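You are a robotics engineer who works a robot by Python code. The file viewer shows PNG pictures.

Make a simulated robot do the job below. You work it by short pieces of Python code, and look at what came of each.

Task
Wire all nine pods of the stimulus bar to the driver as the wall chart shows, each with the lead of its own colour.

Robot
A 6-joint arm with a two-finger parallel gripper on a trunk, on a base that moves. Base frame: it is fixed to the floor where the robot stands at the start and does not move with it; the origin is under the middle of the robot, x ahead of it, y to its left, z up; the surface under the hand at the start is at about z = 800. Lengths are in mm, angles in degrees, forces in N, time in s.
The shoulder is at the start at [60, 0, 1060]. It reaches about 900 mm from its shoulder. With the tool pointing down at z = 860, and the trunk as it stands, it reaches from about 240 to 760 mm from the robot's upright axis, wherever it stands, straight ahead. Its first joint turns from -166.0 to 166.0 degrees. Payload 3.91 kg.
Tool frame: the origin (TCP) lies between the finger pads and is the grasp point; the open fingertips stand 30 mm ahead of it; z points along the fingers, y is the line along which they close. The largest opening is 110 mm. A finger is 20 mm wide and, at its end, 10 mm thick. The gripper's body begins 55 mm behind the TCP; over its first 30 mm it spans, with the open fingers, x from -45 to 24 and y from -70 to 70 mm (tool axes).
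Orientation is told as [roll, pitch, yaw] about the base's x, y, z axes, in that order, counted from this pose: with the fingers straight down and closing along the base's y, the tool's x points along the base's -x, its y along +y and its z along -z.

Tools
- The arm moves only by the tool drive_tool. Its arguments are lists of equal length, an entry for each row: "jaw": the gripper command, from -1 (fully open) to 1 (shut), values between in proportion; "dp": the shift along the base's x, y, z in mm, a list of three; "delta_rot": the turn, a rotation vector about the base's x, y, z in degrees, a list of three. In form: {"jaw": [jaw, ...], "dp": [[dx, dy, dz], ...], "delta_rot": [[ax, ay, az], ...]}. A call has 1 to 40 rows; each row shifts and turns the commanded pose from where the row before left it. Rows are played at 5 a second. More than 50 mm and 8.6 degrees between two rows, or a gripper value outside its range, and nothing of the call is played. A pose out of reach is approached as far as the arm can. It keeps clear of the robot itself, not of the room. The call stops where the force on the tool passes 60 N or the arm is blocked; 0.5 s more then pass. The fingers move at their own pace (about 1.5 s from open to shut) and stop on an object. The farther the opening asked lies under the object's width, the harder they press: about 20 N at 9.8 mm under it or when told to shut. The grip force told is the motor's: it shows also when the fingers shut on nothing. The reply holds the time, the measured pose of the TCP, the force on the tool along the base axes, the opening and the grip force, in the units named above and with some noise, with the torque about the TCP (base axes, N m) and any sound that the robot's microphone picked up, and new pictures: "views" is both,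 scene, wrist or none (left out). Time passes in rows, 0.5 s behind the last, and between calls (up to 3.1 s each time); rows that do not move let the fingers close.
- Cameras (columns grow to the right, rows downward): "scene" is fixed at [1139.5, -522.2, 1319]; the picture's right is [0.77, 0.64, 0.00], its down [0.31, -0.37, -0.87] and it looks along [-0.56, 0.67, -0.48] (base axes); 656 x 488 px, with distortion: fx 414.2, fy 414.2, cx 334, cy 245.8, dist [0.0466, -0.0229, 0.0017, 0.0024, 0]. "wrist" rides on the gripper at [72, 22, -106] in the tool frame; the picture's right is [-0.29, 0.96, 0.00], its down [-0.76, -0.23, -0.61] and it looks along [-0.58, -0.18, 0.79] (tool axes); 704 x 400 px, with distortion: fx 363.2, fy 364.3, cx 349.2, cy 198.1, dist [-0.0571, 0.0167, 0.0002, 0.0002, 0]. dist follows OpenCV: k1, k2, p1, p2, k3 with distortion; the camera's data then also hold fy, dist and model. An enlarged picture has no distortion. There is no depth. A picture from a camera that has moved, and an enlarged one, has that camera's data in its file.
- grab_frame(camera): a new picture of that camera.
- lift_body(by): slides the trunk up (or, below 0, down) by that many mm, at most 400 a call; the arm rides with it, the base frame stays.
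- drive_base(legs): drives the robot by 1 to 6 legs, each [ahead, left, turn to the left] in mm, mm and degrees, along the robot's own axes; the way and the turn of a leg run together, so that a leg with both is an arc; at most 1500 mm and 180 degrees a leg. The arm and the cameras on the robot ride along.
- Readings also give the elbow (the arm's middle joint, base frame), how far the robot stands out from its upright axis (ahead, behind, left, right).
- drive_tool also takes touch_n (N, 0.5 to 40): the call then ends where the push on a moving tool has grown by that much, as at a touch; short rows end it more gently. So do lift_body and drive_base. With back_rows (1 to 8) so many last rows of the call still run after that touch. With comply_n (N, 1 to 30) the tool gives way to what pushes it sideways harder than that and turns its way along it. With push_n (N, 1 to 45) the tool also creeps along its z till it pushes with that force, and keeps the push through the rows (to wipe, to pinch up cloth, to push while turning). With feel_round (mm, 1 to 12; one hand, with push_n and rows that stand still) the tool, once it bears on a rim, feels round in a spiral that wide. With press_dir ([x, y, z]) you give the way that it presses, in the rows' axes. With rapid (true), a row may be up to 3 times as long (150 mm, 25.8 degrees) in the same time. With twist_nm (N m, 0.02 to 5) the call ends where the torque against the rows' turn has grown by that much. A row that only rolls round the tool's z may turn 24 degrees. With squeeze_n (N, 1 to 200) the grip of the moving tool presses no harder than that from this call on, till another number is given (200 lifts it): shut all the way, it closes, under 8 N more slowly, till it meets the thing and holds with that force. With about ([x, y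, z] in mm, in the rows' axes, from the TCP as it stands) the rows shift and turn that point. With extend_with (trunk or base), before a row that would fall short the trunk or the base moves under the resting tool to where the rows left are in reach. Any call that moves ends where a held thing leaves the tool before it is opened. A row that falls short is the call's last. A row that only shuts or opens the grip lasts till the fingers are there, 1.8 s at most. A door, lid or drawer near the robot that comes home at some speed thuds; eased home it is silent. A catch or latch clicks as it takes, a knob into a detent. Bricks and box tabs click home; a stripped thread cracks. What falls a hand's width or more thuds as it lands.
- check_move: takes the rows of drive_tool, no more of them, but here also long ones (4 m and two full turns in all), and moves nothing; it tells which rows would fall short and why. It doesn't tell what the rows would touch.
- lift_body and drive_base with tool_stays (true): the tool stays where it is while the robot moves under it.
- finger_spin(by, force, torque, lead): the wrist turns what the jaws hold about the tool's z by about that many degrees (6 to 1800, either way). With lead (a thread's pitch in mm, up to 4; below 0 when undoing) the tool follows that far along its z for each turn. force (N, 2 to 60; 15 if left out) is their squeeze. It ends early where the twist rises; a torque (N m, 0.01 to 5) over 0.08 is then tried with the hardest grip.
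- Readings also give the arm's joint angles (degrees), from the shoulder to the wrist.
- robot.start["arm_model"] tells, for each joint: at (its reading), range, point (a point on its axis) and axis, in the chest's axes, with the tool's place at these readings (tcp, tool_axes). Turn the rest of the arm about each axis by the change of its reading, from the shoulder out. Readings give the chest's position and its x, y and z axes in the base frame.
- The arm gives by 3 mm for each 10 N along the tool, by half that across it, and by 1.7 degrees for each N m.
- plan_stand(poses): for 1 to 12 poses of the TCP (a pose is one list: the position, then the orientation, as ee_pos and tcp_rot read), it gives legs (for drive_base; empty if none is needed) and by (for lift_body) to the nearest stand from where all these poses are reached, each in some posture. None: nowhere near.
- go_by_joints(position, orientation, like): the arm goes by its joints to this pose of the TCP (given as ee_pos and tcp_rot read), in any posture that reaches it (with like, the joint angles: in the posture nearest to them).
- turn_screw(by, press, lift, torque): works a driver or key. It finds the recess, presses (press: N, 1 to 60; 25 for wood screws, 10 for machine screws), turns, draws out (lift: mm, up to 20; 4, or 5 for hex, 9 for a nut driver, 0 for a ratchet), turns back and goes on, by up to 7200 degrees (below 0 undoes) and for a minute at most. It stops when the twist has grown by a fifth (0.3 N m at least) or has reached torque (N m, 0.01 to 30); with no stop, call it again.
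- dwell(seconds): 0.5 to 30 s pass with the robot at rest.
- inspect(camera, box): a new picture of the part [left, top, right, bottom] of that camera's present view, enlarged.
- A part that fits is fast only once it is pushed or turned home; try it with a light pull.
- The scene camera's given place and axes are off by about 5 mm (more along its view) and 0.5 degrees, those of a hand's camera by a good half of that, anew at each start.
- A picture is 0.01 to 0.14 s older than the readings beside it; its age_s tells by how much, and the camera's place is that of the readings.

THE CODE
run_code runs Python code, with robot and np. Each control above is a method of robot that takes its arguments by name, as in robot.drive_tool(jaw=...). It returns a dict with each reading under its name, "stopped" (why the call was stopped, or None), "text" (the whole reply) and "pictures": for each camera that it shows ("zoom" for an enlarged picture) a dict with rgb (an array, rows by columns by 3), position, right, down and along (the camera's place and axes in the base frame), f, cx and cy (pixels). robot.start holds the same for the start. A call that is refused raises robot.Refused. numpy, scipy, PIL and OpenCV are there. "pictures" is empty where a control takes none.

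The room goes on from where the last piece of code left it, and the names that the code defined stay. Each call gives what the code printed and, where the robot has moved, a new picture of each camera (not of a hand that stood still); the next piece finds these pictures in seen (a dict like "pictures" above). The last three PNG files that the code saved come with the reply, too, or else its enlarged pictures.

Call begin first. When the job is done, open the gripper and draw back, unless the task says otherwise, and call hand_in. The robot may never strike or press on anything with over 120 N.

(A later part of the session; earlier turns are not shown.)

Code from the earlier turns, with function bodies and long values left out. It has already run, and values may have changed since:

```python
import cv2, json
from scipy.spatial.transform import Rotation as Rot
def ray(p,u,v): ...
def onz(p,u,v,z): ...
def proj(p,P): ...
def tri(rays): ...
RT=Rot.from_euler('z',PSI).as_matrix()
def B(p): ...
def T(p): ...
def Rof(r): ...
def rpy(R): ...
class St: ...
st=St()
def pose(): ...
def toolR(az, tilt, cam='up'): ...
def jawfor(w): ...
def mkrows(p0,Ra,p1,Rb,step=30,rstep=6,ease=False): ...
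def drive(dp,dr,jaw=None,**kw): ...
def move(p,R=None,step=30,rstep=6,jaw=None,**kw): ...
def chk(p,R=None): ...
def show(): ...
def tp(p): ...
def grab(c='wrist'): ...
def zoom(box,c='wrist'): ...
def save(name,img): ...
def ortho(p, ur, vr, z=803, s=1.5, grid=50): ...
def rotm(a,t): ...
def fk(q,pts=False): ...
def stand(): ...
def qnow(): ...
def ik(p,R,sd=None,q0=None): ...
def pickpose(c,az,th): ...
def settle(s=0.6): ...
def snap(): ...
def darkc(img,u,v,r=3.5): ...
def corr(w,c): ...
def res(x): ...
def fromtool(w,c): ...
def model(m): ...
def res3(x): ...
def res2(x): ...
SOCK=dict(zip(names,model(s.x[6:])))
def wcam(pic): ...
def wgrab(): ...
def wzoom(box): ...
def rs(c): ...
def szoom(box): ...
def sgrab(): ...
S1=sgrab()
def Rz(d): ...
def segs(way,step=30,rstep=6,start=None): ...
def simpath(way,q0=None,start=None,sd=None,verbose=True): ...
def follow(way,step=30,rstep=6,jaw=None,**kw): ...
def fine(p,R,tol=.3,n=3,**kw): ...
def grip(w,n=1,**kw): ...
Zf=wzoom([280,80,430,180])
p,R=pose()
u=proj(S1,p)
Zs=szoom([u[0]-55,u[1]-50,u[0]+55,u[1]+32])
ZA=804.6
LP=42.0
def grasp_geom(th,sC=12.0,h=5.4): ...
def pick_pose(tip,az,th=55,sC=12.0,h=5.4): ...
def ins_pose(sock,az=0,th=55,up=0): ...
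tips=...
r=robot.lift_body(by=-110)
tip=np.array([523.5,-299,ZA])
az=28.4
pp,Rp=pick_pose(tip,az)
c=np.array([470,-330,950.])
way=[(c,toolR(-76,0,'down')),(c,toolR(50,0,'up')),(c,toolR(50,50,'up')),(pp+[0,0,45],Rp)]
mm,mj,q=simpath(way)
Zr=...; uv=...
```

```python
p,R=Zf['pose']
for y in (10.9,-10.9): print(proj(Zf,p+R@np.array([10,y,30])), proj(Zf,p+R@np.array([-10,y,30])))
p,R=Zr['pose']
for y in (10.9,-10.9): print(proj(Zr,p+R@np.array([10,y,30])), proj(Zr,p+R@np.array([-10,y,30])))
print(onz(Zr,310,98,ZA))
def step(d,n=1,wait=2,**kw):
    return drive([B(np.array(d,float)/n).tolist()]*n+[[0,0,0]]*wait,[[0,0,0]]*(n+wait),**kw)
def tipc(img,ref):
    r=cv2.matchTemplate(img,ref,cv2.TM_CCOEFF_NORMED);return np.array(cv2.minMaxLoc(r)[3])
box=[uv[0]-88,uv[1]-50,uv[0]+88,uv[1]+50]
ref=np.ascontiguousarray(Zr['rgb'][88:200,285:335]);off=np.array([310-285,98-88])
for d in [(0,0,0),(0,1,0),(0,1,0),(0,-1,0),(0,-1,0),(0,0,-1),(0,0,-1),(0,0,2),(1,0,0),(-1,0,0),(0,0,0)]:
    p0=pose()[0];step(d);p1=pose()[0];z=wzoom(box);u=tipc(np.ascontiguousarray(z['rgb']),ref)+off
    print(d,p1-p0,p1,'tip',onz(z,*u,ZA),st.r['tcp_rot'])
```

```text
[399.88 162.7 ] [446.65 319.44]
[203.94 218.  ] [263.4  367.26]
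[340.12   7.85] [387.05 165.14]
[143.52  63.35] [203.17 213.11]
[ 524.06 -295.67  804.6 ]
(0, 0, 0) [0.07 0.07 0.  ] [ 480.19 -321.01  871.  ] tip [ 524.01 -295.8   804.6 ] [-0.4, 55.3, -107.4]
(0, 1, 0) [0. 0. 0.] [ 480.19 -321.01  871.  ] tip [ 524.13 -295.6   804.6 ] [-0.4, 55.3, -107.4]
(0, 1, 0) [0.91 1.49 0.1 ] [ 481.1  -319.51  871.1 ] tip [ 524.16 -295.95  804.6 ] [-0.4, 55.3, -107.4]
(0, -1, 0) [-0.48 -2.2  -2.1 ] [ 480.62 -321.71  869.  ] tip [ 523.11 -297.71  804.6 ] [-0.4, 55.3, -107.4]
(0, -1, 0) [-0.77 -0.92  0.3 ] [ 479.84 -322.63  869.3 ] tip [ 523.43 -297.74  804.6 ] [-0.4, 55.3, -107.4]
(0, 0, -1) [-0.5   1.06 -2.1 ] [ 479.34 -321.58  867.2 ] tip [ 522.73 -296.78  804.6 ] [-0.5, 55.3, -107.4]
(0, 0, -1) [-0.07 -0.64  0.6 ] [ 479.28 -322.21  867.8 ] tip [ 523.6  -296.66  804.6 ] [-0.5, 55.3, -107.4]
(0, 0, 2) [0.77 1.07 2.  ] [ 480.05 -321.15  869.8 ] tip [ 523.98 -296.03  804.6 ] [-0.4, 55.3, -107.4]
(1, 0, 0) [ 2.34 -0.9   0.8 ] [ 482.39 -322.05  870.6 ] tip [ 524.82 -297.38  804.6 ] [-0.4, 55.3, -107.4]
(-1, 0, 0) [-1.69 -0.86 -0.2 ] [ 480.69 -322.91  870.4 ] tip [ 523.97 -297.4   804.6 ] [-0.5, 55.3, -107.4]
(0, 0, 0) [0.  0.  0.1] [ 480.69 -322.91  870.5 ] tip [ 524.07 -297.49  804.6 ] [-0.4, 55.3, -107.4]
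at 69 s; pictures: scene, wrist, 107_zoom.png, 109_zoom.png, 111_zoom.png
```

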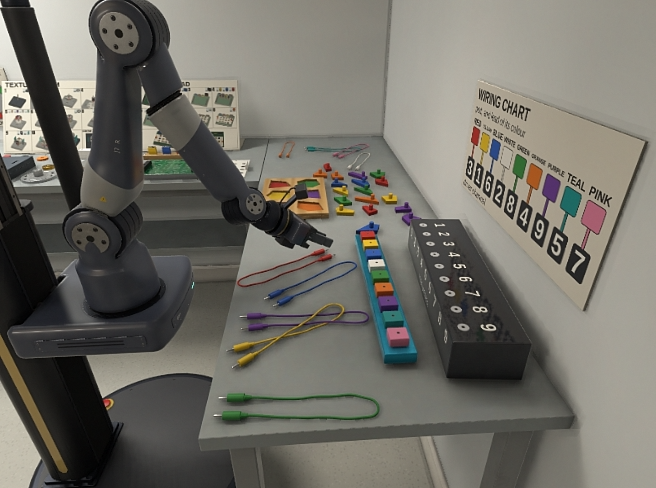

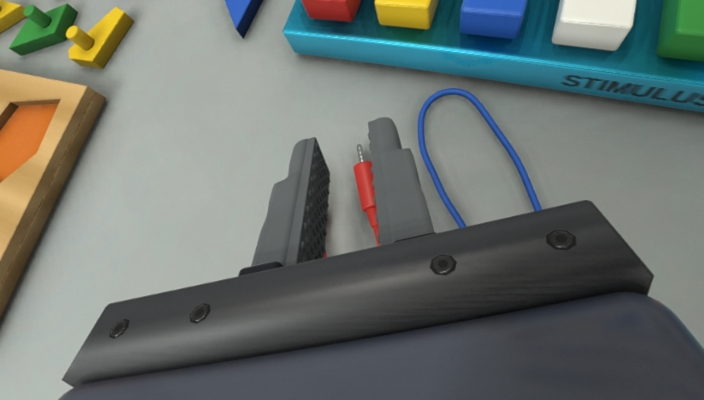

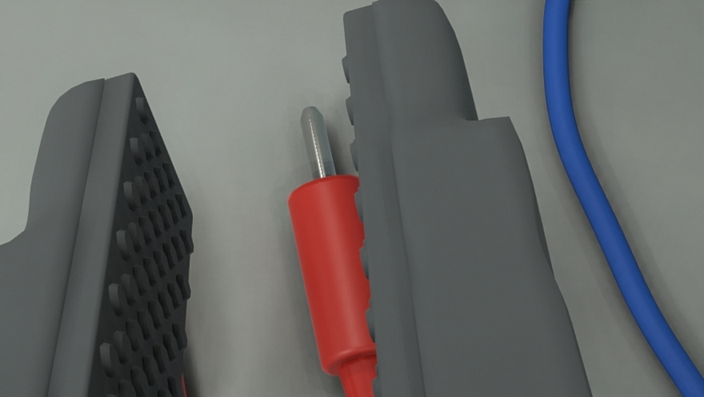

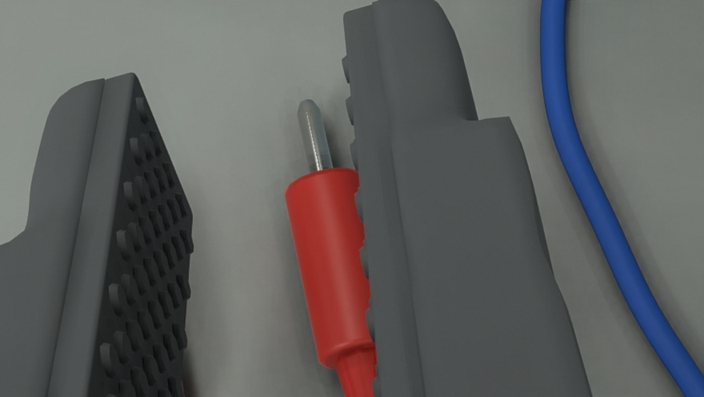

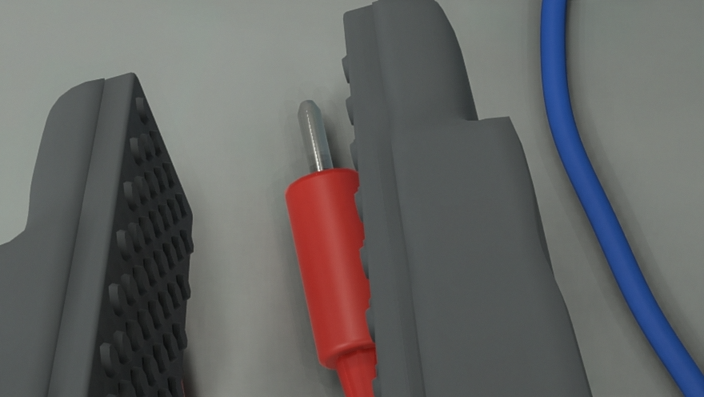

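```python
st.est=T(st.r['ee_pos'])+np.array([-.2,.6,-.2])
def pose(): return st.est.copy(), RT.T@Rof(st.r)
def upd(r,delta=None,K=None):
    old=T(st.r['ee_pos']);st.r=r;m=T(r['ee_pos'])
    if delta is None or r['stopped']: st.est=m;return
    e=st.est+delta
    if np.linalg.norm(m-e)>5: st.est=m;return
    if np.linalg.norm(m-old)<.35 and np.linalg.norm(delta)<1e-6: return
    if K is None: K=.3 if np.linalg.norm(delta)<60 else .55
    st.est=e+K*(m-e)
def drive(dp,dr,jaw=None,**kw):
    if jaw is not None: st.jaw=jaw
    for i in range(0,len(dp),40):
        r=robot.drive_tool(jaw=[st.jaw]*len(dp[i:i+40]),dp=dp[i:i+40],delta_rot=dr[i:i+40],**kw)
        upd(r,None if ('push_n' in kw or 'comply_n' in kw) else T(np.sum(dp[i:i+40],0)))
        if r['stopped']: print('STOPPED',r['stopped']); break
    return r
def settle(s=0.6): upd(robot.dwell(seconds=s),np.zeros(3));return T(st.r['mean force'])
def goto(p,R=None,step=15,rstep=4,wait=2,**kw):
    p0,Ra=pose()
    if R is None:R=Ra
    dp,dr=mkrows(p0,Ra,np.array(p,float),R,step,rstep);return drive(dp+[[0,0,0]]*wait,dr+[[0,0,0]]*wait,**kw)
tip=np.array([523.8,-296.9,ZA]);pp,Rp=pick_pose(tip,az)
goto(pp+[0,0,15],Rp);show()
Zr=wzoom(box);save('a',Zr['rgb']);print(proj(Zr,tip))
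goto(pp+[0,0,4],Rp,step=5,touch_n=4);show()
print(pp)
Zr=wzoom(box);save('b',Zr['rgb']);print(proj(Zr,tip))
u=proj(S1,tip);Zs=szoom([u[0]-70,u[1]-55,u[0]+40,u[1]+27]);save('c',Zs['rgb'])
```

```text
t 70.4 p [ 480.6  -320.39  838.97] z [ 0.72  0.39 -0.57] x [0.5  0.28 0.82] F [ 0.26 -0.34 -0.12] open 21.8 gf 0.0 q [1.1, 32.0, 0.0, 123.6, 134.6, 35.5, 20.9]
[265.1   -2.61]
t 71.6 p [ 480.75 -320.24  828.81] z [ 0.72  0.39 -0.58] x [0.5  0.28 0.82] F [ 0.18 -0.6   0.12] open 21.8 gf 0.0 q [1.0, 33.9, 0.0, 123.8, 136.7, 37.0, 18.3]
[ 480.84 -320.13  824.6 ]
[246.53 -42.32]
at 72 s; pictures: scene, wrist, a.png, b.png, c.png
```

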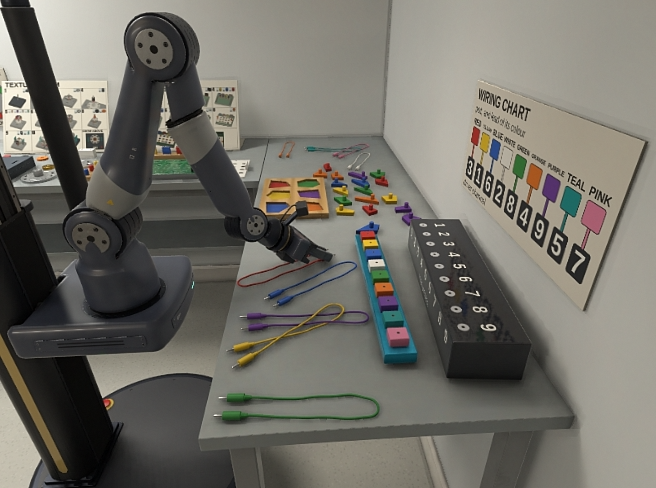

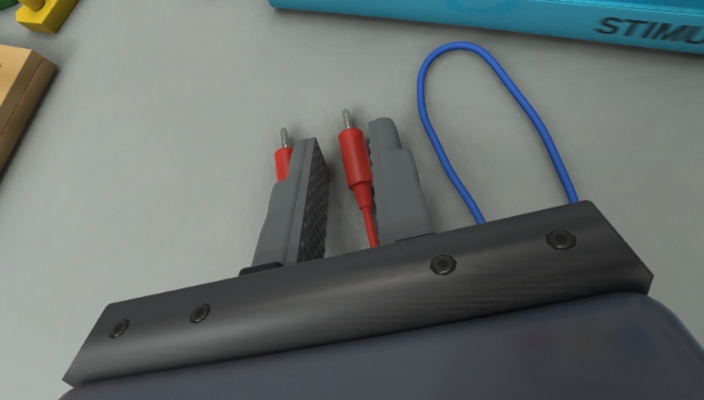

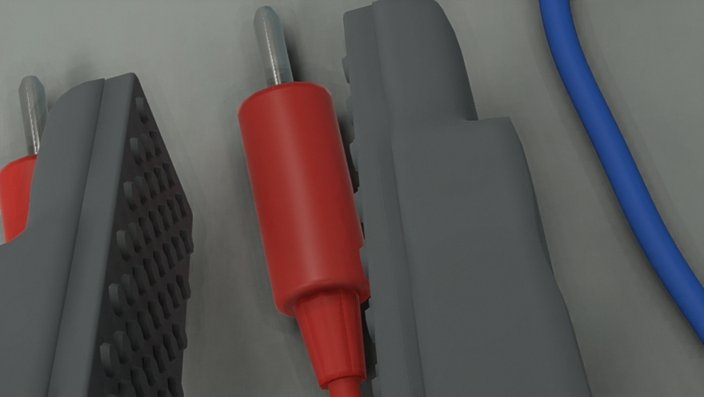

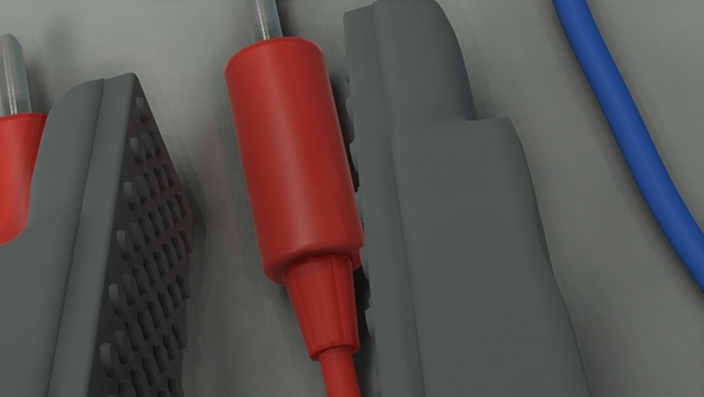

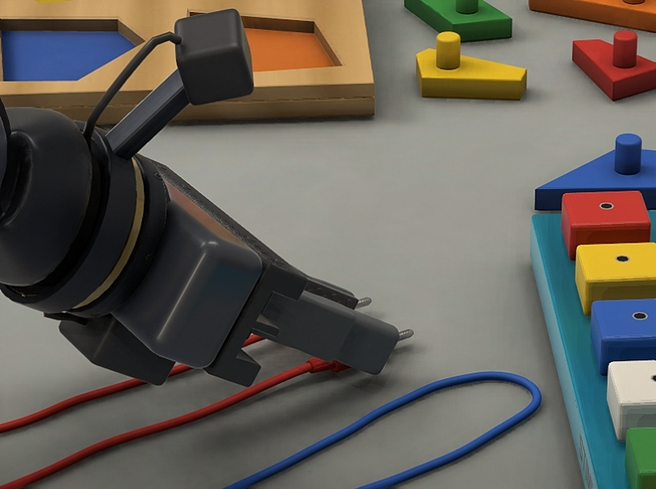

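```python
F0=settle(1);print(F0)
for i in range(9):
    step((0,0,-1),wait=3);F=T(st.r['mean force'])-F0;print(pose()[0],T(st.r['ee_pos']),F)
    if F[2]>1.5:break
HB=[290,75,430,195]
Z0=wzoom(HB);save('a',Z0['rgb'])
grip(None,n=1);show();print(settle(.6)-F0)
Z1=wzoom(HB);save('b',Z1['rgb']);print(Z1['rgb'].shape,st.r['text'])
```

```text
[-0.13  0.03 -0.14]
[ 480.64 -320.03  827.63] [ 480.39 -319.52  827.2 ] [ 0.45 -0.1   0.1 ]
[ 480.78 -320.25  826.86] [ 481.1  -320.79  827.4 ] [-0.22  0.1   0.11]
[ 480.79 -320.12  826.17] [ 480.81 -319.8   826.9 ] [ 0.33 -0.14  0.12]
[ 480.75 -319.98  825.42] [ 480.67 -319.66  826.  ] [-0.07  0.13  0.56]
[ 480.77 -319.97  824.89] [ 480.82 -319.94  826.  ] [-0.25  1.    1.72]
t 77.9 p [ 480.81 -319.85  825.23] z [ 0.72  0.39 -0.57] x [0.5  0.27 0.82] F [-0.85  0.53  2.11] open 10.7 gf 19.7 q [1.1, 34.9, 0.0, 123.6, 137.2, 37.7, 17.6]
[-0.98  0.38  2.15]
(397, 704, 3) t: 78.5
ee_pos: [566.9, 110.1, 826.0]
tcp_rot: [0.1, 55.2, -106.9]
force: [-0.7, 0.0, 2.2]
mean force: [-1.07, -0.49, 2.01]
ft_torque: [0.07, 0.01, 0.0]
opening: 10.7
gripper_force: 19.9
joint angles: [1.1, 34.9, 0.0, 123.6, 137.2, 37.7, 17.6]
elbow: [447.9, -116.7, 1269.9]
trunk travel left (down, up): [-390.0, 200.0]
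robot x, y, heading: [268.7, -280.6, 43.9]
stands out: [519.0, 296.0, 296.0, 296.0]
chest position: [269.4, -280.4, 949.8]
chest axes: [[0.7232, 0.6907, -0.0004], [-0.6907, 0.7232, -0.0005], [0.0, 0.0006, 1.0]]
at 79 s; pictures: scene, wrist, a.png, b.png
```

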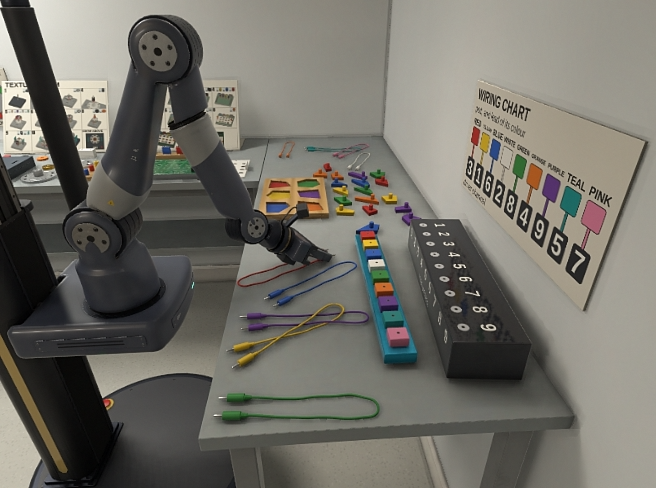

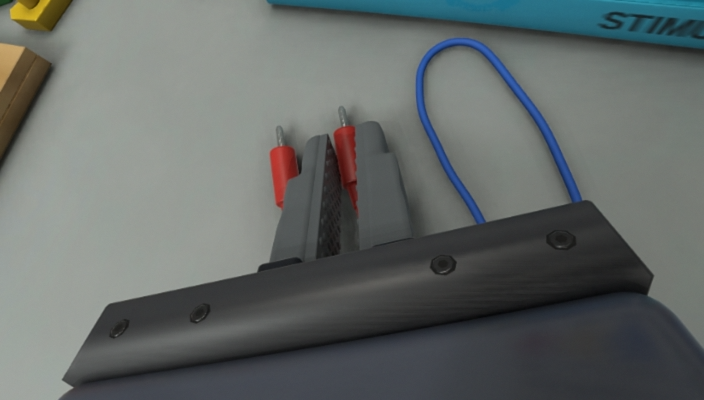

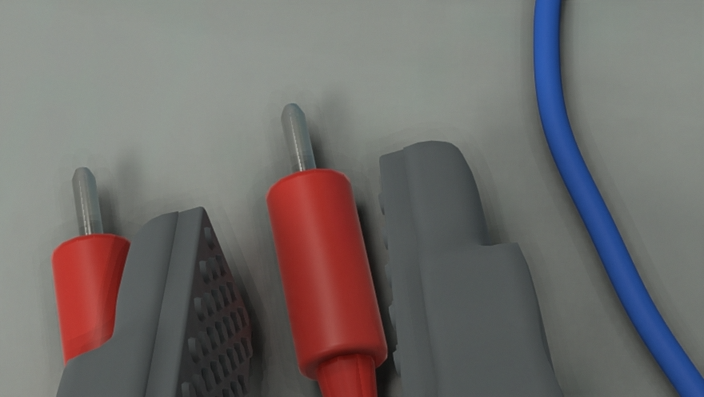

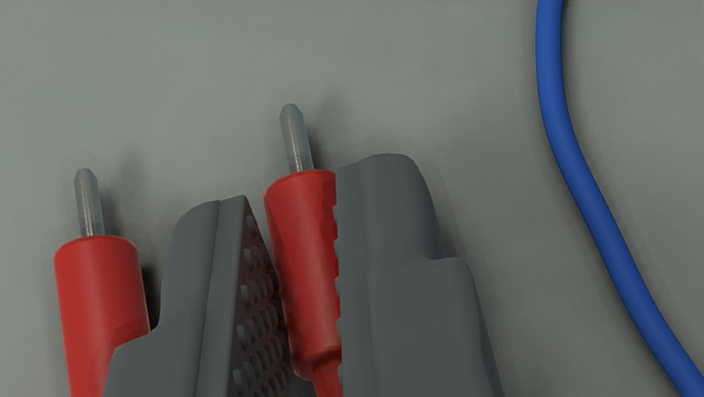

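```python
def tip_in_tool(z,u,v,th=55):
    p,R=z['pose'];o,d=ray(z,u,v);o=R.T@(o-p);d=R.T@d
    t=np.radians(th);b=np.array([np.sin(t),0,-np.cos(t)]);k=(np.array([-10,0,30.])@b+6-o@b)/(d@b);return o+k*d
TT=tip_in_tool(Z1,289,105);print(TT,grasp_geom(55))
step((0,0,40),n=4);Z2=wzoom(HB);save('a',Z2['rgb']);show()
pi_,Ri=ins_pose(SOCK['p1'],up=25)
c=np.array([500,-310,930.])
way=[(c,toolR(50,45,'up')),(c,toolR(50,0,'up')),(c,toolR(-76,0,'down')),(c+[20,10,0],toolR(0,0,'down')),(pi_+[0,0,25],Ri),(pi_,Ri)]
mm,mj,q=simpath(way)
if mm>3 and mj<20:
    follow(way,step=20,rstep=6);goto(pi_,Ri);show()
    Z3=wzoom([270,50,450,190]);save('b',Z3['rgb']);print(proj(Z3,SOCK['p1']),proj(Z3,pose()[0]+pose()[1]@TT))
    u=proj(S1,SOCK['p1']);Zs=szoom([u[0]-60,u[1]-55,u[0]+50,u[1]+27]);save('c',Zs['rgb']);print(proj(Zs,SOCK['p1']),proj(Zs,pose()[0]+pose()[1]@TT))
```

```text
[11.21 -0.4  49.83] (array([11.63,  0.  , 51.48]), array([0.57, 0.  , 0.82]))
t 79.8 p [ 481.17 -319.77  865.07] z [ 0.72  0.39 -0.57] x [0.5  0.27 0.82] F [ 0.38 -0.38 -0.06] open 10.7 gf 20.0 q [1.2, 27.1, 0.0, 123.3, 128.5, 32.0, 28.1]
margin 31 maxjump 10 min|q6| 25 end [-18.  32.  91. -23.  25.  35.]
t 90.3 p [ 587.06 -262.94  900.26] z [ 0.58 -0.   -0.82] x [-0.82  0.   -0.58] F [-0.31  0.32 -0.49] open 10.7 gf 20.4 q [-18.0, 32.0, 0.0, 91.0, -23.7, 24.8, 36.0]
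[290.65  98.13] [297.98 161.73]
[356.61 329.75] [356.47 303.64]
at 90 s; pictures: scene, wrist, a.png, b.png, c.png
```

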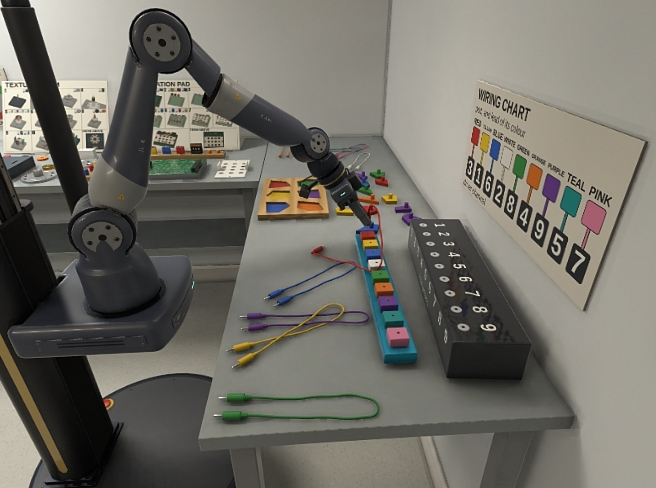

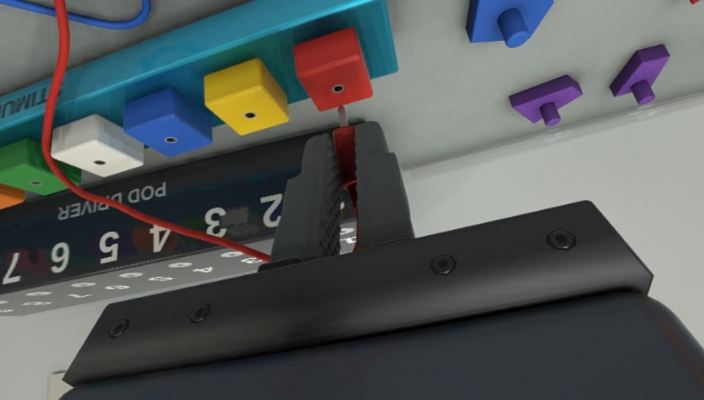

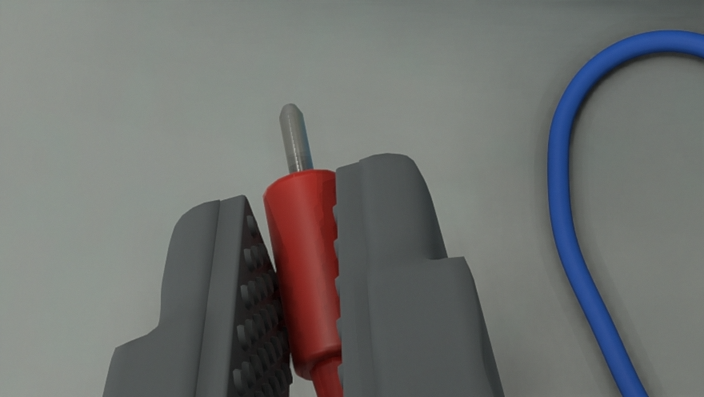

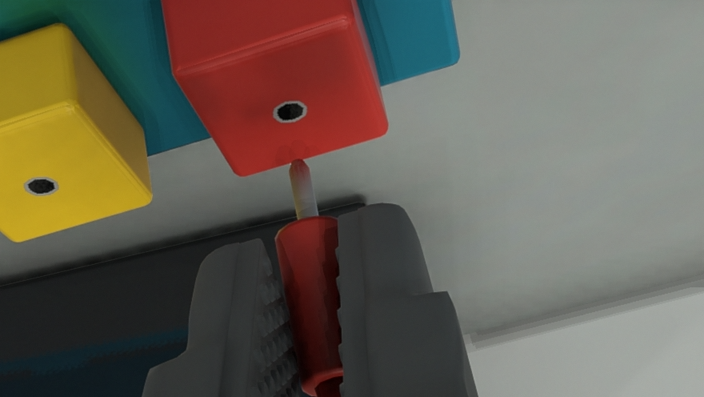

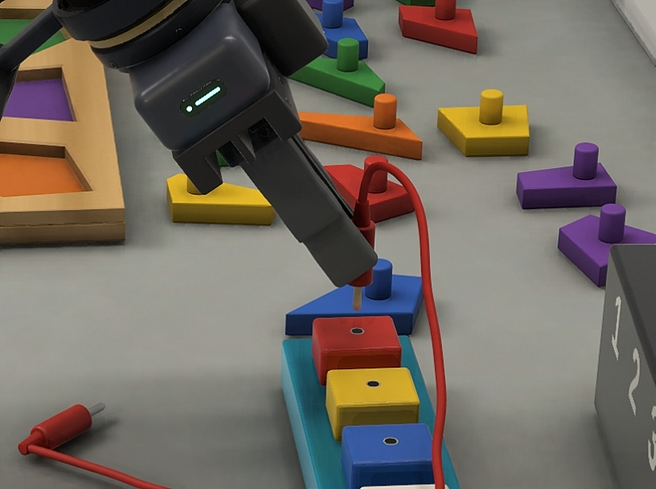

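```python
def relray(z,S,us,ut):
    o,d=ray(z,*us);o2=S-d*((S-o)@d);return o2,ray(z,*ut)[1]
def rel(S,zw,sw,tw,zs,ss,ts):
    P,e=tri([relray(zw,S,sw,tw),relray(zs,S,ss,ts)]);return P-S,e[0]
S=SOCK['p1']
d,e=rel(S,Z3,(290,111),(297,160),Zs,(357,331),(357,310));print(d,e)
step((-d[0],-d[1],4-d[2]),n=3,wait=3);show()
IB=[290,65,400,128]
def look(S,tag=''):
    zw=wzoom(IB);u=proj(S1,S);zs=szoom([u[0]-55,u[1]-48,u[0]+55,u[1]+34]);p,R=pose()
    print('wrist sock',proj(zw,S),'tip',proj(zw,p+R@TT),'scene sock',proj(zs,S),'tip',proj(zs,p+R@TT))
    c=zs['rgb'][200:340,258:398];save('a',zw['rgb']);save('b',cv2.resize(c,None,fx=4,fy=4,interpolation=cv2.INTER_CUBIC));return zw,zs
zw,zs=look(S)
```

```text
[-0.45 -0.3   9.97] 0.09592589606242757
t 91.6 p [ 587.41 -262.43  894.2 ] z [ 0.58 -0.   -0.82] x [-0.82  0.   -0.58] F [ 0.24 -0.35 -0.09] open 10.7 gf 20.2 q [-18.0, 32.7, 0.0, 91.2, -24.5, 24.0, 36.8]
wrist sock [316.36 186.53] tip [327.29 260.77] scene sock [326.81 288.05] tip [326.82 274.28]
at 92 s; pictures: scene, wrist, a.png, b.png
```

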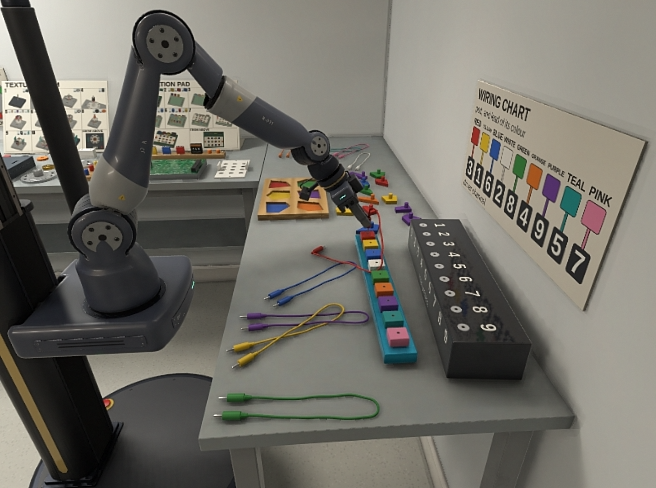

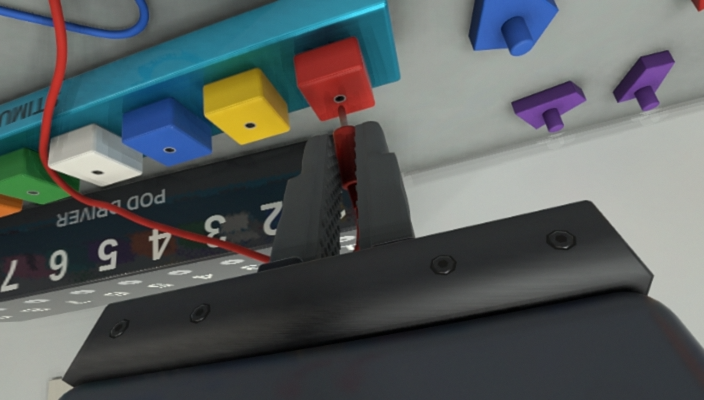

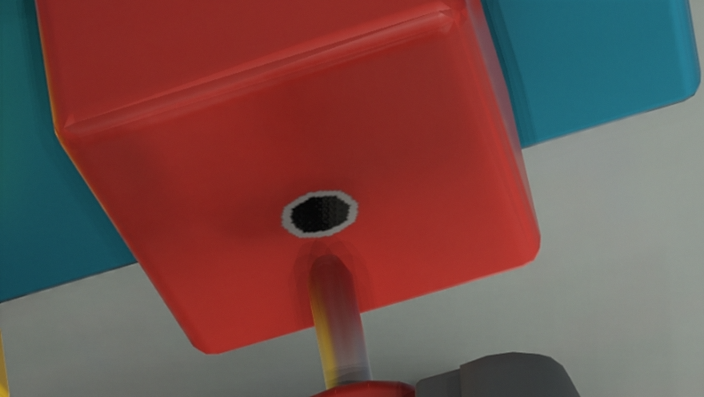

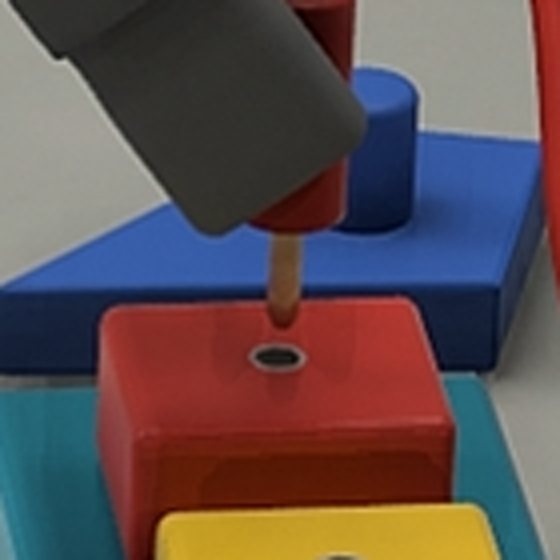

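```python
d,e=rel(S,zw,(320,214),(326,256),zs,(258+278/4,200+357/4),(258+283/4,200+327/4));print(d,e)
F0=settle(1);z0=pose()[0][2]-d[2]
step((-d[0],-d[1],-d[2]+1),wait=2)
for i in range(14):
    step((0,0,-1.5),wait=3);F=T(st.r['mean force'])-F0;print('depth %.1f'%(z0-pose()[0][2]),F,[l for l in st.r['text'].split('\n') if 'sound' in l or 'heard' in l])
    if F[2]>9 or np.hypot(*F[:2])>5:break
zw,zs=look(S)
```

```text
[ 0.33 -0.18  3.54] 0.08520321919473099
depth 0.5 [-0.12 -0.42  0.06] []
depth 2.0 [ 0.35 -0.05 -0.22] []
depth 3.1 [ 1.12 -0.71  0.97] []
depth 4.7 [1.33 0.44 1.83] []
depth 6.1 [1.38 0.46 3.54] []
depth 7.8 [1.66 0.61 2.42] []
depth 9.2 [1.7  1.05 2.87] []
depth 10.7 [1.05 0.69 5.42] []
depth 11.6 [ 1.33 -1.5   7.07] []
depth 12.2 [ 0.85 -0.32  9.25] []
wrist sock [349.55 366.76] tip [327.29 260.77] scene sock [326.81 288.05] tip [325.73 306.94]
at 102 s; pictures: scene, wrist, a.png, b.png
```

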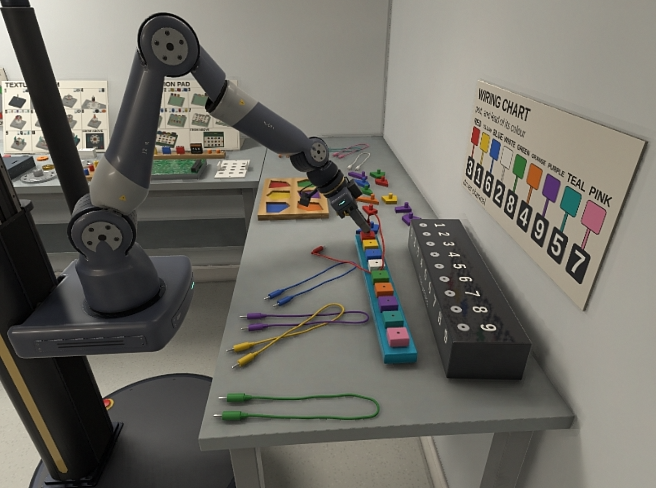

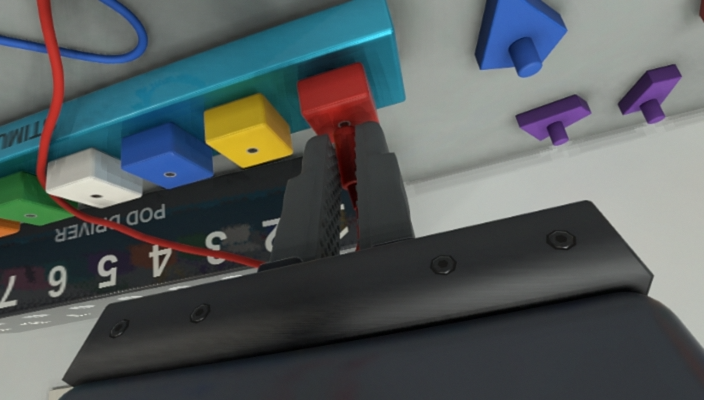

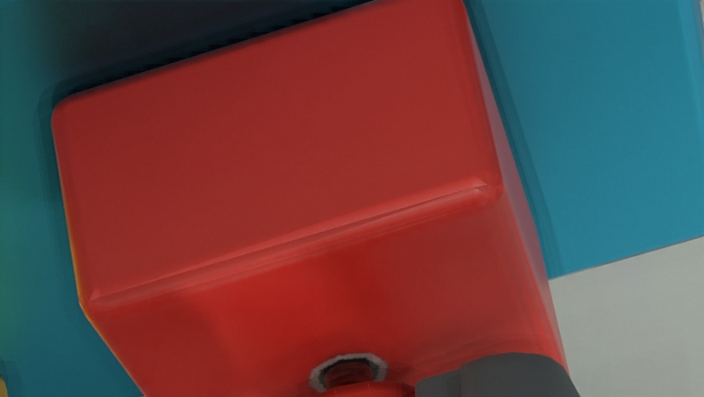

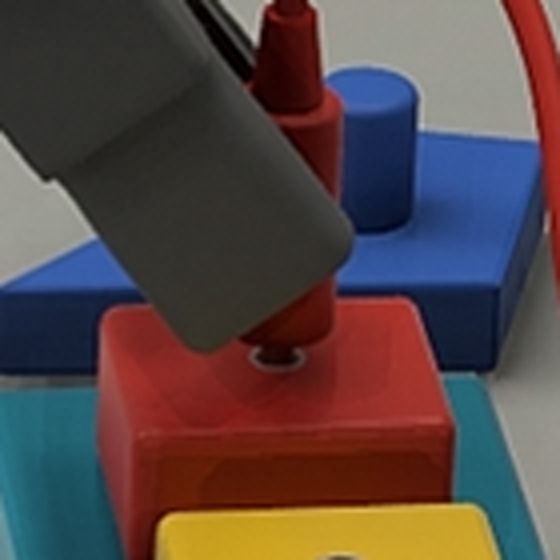

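```python
IB=[290,85,400,148]
def snd(): return [l for l in st.r['text'].split('\n') if any(k in l.lower() for k in('sound','heard','click','thud'))]
for i in range(8):
    step((0,0,-1.2),wait=3);F=T(st.r['mean force'])-F0;print('depth %.1f read %.1f'%(z0-pose()[0][2],z0-T(st.r['ee_pos'])[2]),F,snd())
    if F[2]>18 or np.hypot(*F[:2])>6:break
zw,zs=look(S)
```

```text
depth 12.6 read 10.6 [ 1.   -0.08  9.53] []
depth 13.6 read 13.3 [1.3  0.25 8.04] []
depth 14.6 read 14.2 [ 0.7  -1.39  8.15] ['heard: snap']
depth 15.9 read 16.0 [1.2  0.06 9.42] []
depth 16.7 read 16.0 [ 0.68 -1.67 13.02] []
depth 17.4 read 16.1 [ 0.67 -2.72 14.87] []
depth 17.8 read 16.1 [ 0.58 -2.92 16.62] []
depth 18.2 read 16.2 [ 0.11 -3.21 19.89] []
wrist sock [374.56 306.62] tip [327.01 135.21] scene sock [326.81 288.05] tip [326.56 319.98]
at 110 s; pictures: scene, wrist, a.png, b.png
```

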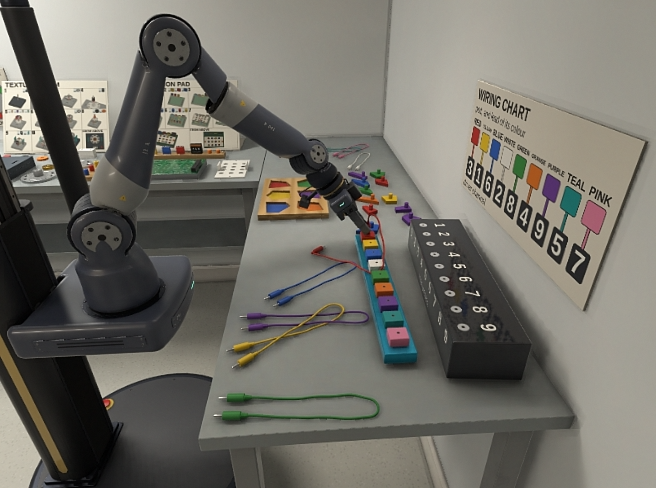

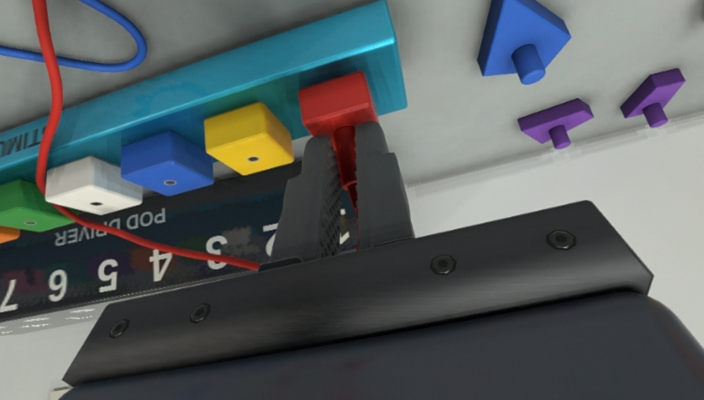

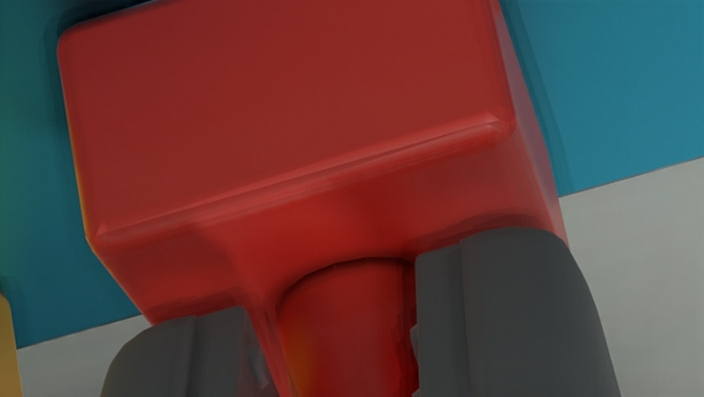

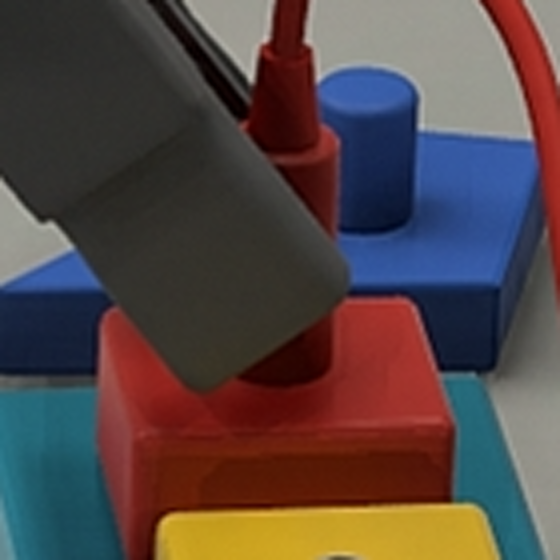

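```python
step((0,0,3.5),wait=3);print(T(st.r['mean force'])-F0)
grip(20);show()
p,R=pose();goto(p-R[:,2]*30+[-15,0,0],step=8,wait=0);show()
follow([(np.array([480,-320,990.]),toolR(0,0,'down'))],step=25);settle()
W=wgrab();save('a',ortho(W,(380,760),(-560,-180),z=ZA,s=2.2))
Zs=szoom([285,200,435,312]);save('b',Zs['rgb'])
```

```text
[ 1.18 -2.56 12.69]
t 112.2 p [ 587.27 -262.69  875.5 ] z [ 0.58 -0.   -0.81] x [-0.81 -0.   -0.58] F [ 0.37 -0.2  -0.33] open 19.5 gf 0.1 q [-18.2, 34.5, 0.0, 92.4, -29.3, 21.0, 41.9]
t 113.7 p [ 554.17 -262.5   894.8 ] z [ 0.58 -0.   -0.82] x [-0.82  0.   -0.58] F [ 0.5  -0.63  0.3 ] open 19.5 gf 0.0 q [-19.4, 28.6, 0.0, 97.4, -28.7, 22.7, 42.2]
at 116 s; pictures: scene, wrist, a.png, b.png
```

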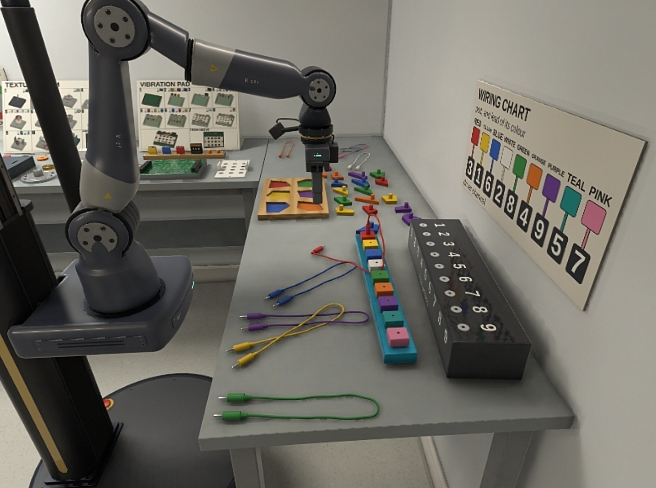

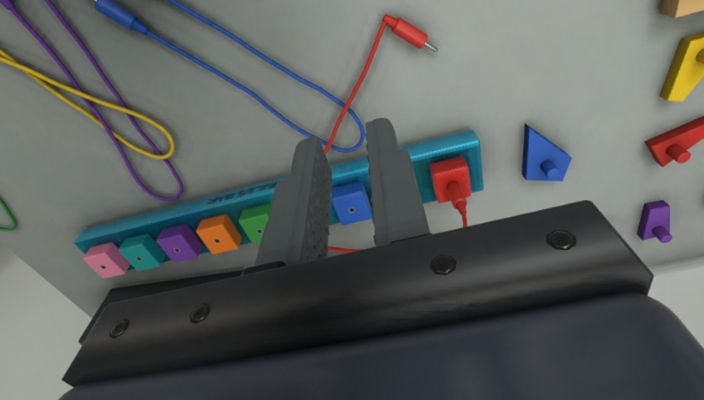

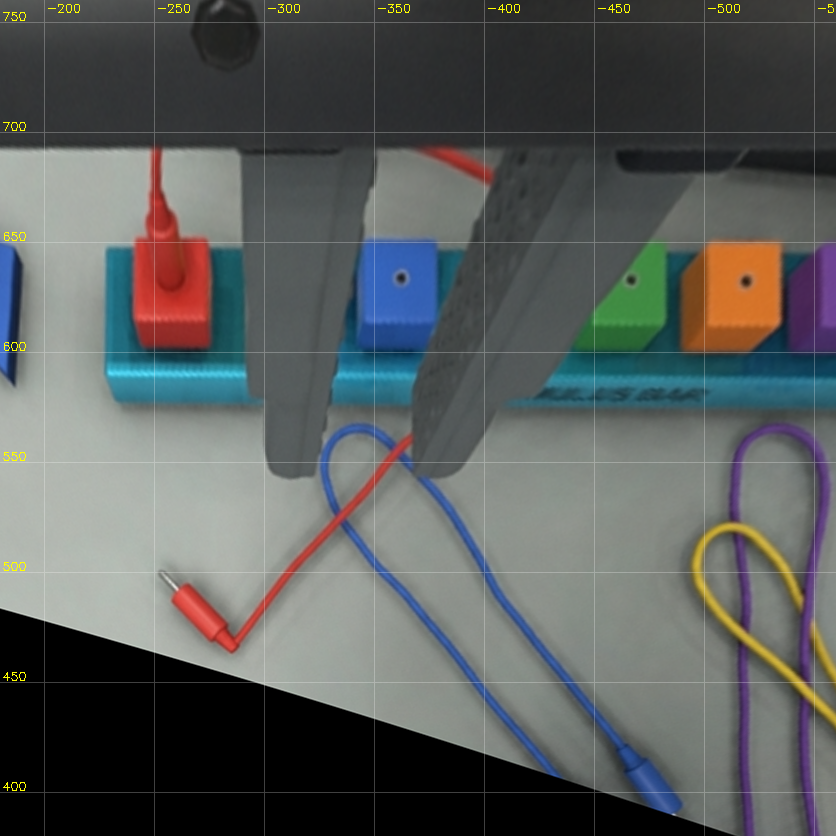

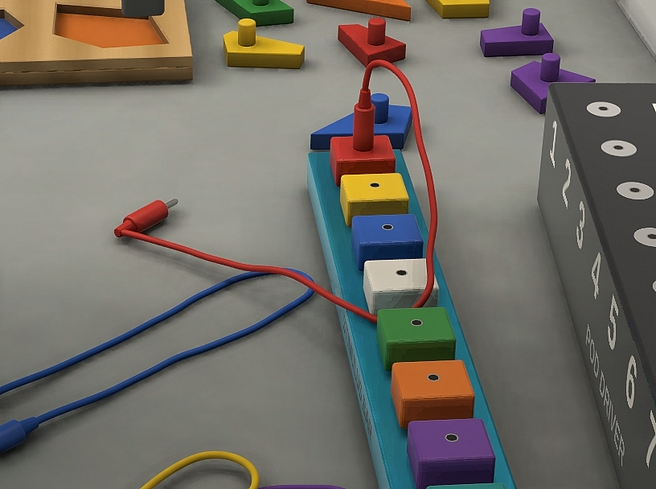

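```python
from scipy.optimize import minimize
def projN(p,P):
    q=np.asarray(P,float)-p['position'];d=q@p['along'];x=q@p['right']/d;y=q@p['down']/d
    if p.get('dist') is not None:
        k1,k2,p1,p2,k3=p['dist'];r2=x*x+y*y;sc=1+k1*r2+k2*r2*r2
        x,y=x*sc+2*p1*x*y+p2*(r2+2*x*x),y*sc+p1*(r2+2*y*y)+2*p2*x*y
    return np.stack([p['cx']+p['f']*x,p['cy']+p.get('fy',p['f'])*y],-1)
_an=np.linspace(0,2*np.pi,24,endpoint=False)
def hulls(p,tip,a):
    e1=np.cross(a,[0.3,0.2,1.] if abs(a[2])<.9 else [1,0,0.]);e1/=np.linalg.norm(e1);e2=np.cross(a,e1);ring=np.outer(np.cos(_an),e1)+np.outer(np.sin(_an),e2)
    out=[]
    for prof in ([(14,5.2),(14.8,6),(41.2,6),(42,5.2)],[(42,3.8),(52,2.5)],[(0,.6),(2,1.8),(14,1.8)]):
        P=np.vstack([tip-a*s_+ring*r_ for s_,r_ in prof]);out.append(cv2.convexHull(projN(p,P).astype(np.float32))[:,0])
    return out
def avec(az,el=0): return np.array([np.cos(np.radians(az))*np.cos(np.radians(el)),np.sin(np.radians(az))*np.cos(np.radians(el)),np.sin(np.radians(el))])
def overlay(p,tip,a):
    im=np.ascontiguousarray(p['rgb']).copy()
    for h in hulls(p,tip,a): cv2.polylines(im,[(h*16).astype(np.int32)],True,(0,255,255),1,cv2.LINE_AA,4)
    return im
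def colmap(p,c):
    img=cv2.GaussianBlur(np.ascontiguousarray(p['rgb']),(0,0),.8).astype(float);u,v=np.round(c).astype(int)
    ref=np.median(img[max(0,v-6):v+7,max(0,u-6):u+7].reshape(-1,3),0);bg=np.median(img.reshape(-1,3),0)
    ch=lambda x:(x/bg)/((x/bg).sum(-1,keepdims=True)+.05)
    cr=ch(ref)-ch(bg);nr=np.linalg.norm(cr)
    if nr<.04: return np.clip((img.mean(-1)/bg.mean()-1.0)/(.5*max(.12,ref.mean()/bg.mean()-1)),0,1)
    ci=ch(img)-ch(bg);al=ci@cr/nr;pe=np.linalg.norm(ci-al[...,None]*cr/nr,axis=-1)
    return np.clip((al/nr-.2)/.45,0,1)*np.clip(2.0-3.5*pe/(np.abs(al)+.02),0,1)
def fitplug(p,tip,az,z=None):
    z=ZA if z is None else z
    tip=np.array([tip[0],tip[1],z]);M=colmap(p,proj(p,tip-28*avec(az)));c0=tip-28*avec(az)
    def cost(x):
        a=avec(x[2]*3);m=np.zeros(M.shape,np.uint8)
        for h in hulls(p,c0+[x[0],x[1],0]+28*a,a)[:2]: cv2.fillConvexPoly(m,(h*16).astype(np.int32),255,cv2.LINE_AA,4)
        return -(m*(2*M-1)).sum()/m.sum()
    x0=np.array([0,0,az/3.]);r=minimize(cost,x0,method='Nelder-Mead',options=dict(initial_simplex=np.vstack([x0,x0+2*np.eye(3)]),xatol=.03,fatol=1e-4))
    a=avec(r.x[2]*3);return c0+[r.x[0],r.x[1],0]+28*a,r.x[2]*3,-r.fun
def seeplug(tip,az,name='a',z=None,half=70):
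    z=ZA if z is None else z
    W=wgrab();u=proj(W,np.array([tip[0],tip[1],z])-24*avec(az));u=np.clip(u,[half+10,half*.6+2],[694-half,398-half*.6]);Z=wzoom([u[0]-half,u[1]-half*.6,u[0]+half,u[1]+half*.6])
    t,a,sc=fitplug(Z,tip,az,z);print('plug',t,'az %.1f score %.2f'%(a,sc))
    if name: save(name,overlay(Z,t,avec(a)))
    return t,a
tip,az=seeplug((500,-252),45)
```

```text
plug [ 501.33 -251.76  804.6 ] az 44.0 score 0.88
at 116 s; pictures: a.png
```

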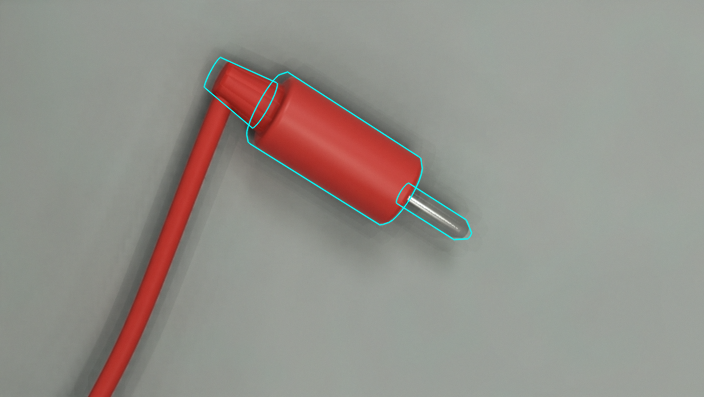

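```python
def yaw_tilt(R):
    # camera heading (azimuth of tool x) and lean of the tool in that plane
    y=R[:,1];h=np.cross(y,[0,0,-1.]);az=np.degrees(np.arctan2(h[1],h[0]));h=avec(az)
    return az,np.degrees(np.arctan2(R[:,2]@h,-R[2,2]))
def route(p1,R1,hz=930,verbose=True,via=None,start=None,q0=None):
    p0,Ra=start or pose();p1=np.array(p1,float);a0,t0=yaw_tilt(Ra);a1,t1=yaw_tilt(R1)
    A=np.array([p0[0],p0[1],max(hz,p0[2])]);Bp=np.array([p1[0],p1[1],max(hz,p1[2])]);best=None
    d=(a1-a0+180)%360-180
    for da in (d,d-360*np.sign(d)):
        for mode in range(4):
            way=[(A,Ra)];N=12
            for k in range(1,N+1):
                f=k/N
                if mode==0: fa=f;t=t0+(t1-t0)*f
                elif mode==1: fa=np.clip((f-.25)/.5,0,1);t=t0*max(0,1-f/.25)+t1*max(0,(f-.75)/.25)
                elif mode==2: fa=np.clip(f/.75,0,1);t=t0+(t1-t0)*np.clip((f-.5)/.5,0,1)
                else: fa=np.clip((f-.25)/.75,0,1);t=t0+(t1-t0)*np.clip(f/.5,0,1)
                P=A+(Bp-A)*f if via is None else (1-f)**2*A+2*f*(1-f)*np.array(via,float)+f*f*Bp
                way.append((P,toolR(a0+da*fa,t,'up')))
            way.append((p1,R1));mm,mj,q=simpath(way,verbose=False,start=start,q0=q0)
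            sc=min(mm,12)*3-mj*2-abs(da)/30-mode*.5-(1000 if mm<1 else 0)
            if best is None or sc>best[0]: best=(sc,mm,mj,q,way,da,mode)
            if mm>12 and mj<9: break
        if best[1]>12 and best[2]<9: break
    if verbose: print('route margin %.0f jump %.0f yaw %.0f mode %d'%(best[1],best[2],best[5],best[6]),best[3].round())
    if best[1]<1 or best[2]>25: raise RuntimeError('no route')
    return best[4]
def travel(p1,R1,hz=930,step=25,rstep=7,**kw):
    follow(route(p1,R1,hz,**kw),step=step,rstep=rstep)
    if st.r['stopped']: raise RuntimeError('stopped')
    goto(p1,R1)
def pick(tip,az,th=55,w=22,hz=930,sC=11.5,refit=True,trav=True):
    grip(w);pp,Rp=pick_pose([tip[0],tip[1],ZA],az,th,sC)
    if trav: travel(pp+[0,0,45],Rp,hz)
    goto(pp+[0,0,20],Rp,step=8)
    if refit:
        t2,a2=seeplug(tip,az,'a')
        if np.linalg.norm(t2[:2]-np.array(tip[:2]))>6 or abs(a2-az)>10: raise RuntimeError('fit differs')
        pp,Rp=pick_pose(t2,a2,th,sC)
    goto(pp+[0,0,12],Rp,step=8,wait=0);goto(pp+[0,0,4],Rp,step=4,touch_n=4)
    if st.r['stopped']: raise RuntimeError('touch early')
    F0=settle(.8)
    for i in range(9):
        step((0,0,-1),wait=3);F=T(st.r['mean force'])-F0
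        if F[2]>1.2:break
    dz=pose()[0][2]-pp[2];grip(None);print('touch dz %.1f'%dz,F,'open',st.r['opening'],st.r['gripper_force'])
    st.th=th;st.Zg=wzoom(HB);step((0,0,30),n=3,wait=1);st.Zh=wzoom(HB)
    save('b',np.hstack([st.Zg['rgb'][:,150:450],st.Zh['rgb'][:,150:450]]));show()
pick(tip,az)
```

```text
route margin 28 jump 5 yaw -136 mode 0 [  2.  27. 121. 107.  38.  38.]
plug [ 501.72 -251.35  804.6 ] az 44.0 score 0.86
touch dz 0.2 [0.34 0.76 1.92] open 10.6 19.8
t 133.4 p [ 464.64 -286.53  855.07] z [ 0.59  0.57 -0.58] x [0.41 0.4  0.82] F [ 0.43 -0.42 -0.7 ] open 10.6 gf 20.0 q [1.8, 29.8, 0.0, 121.5, 109.6, 39.5, 33.7]
at 133 s; pictures: scene, wrist, a.png, b.png
```

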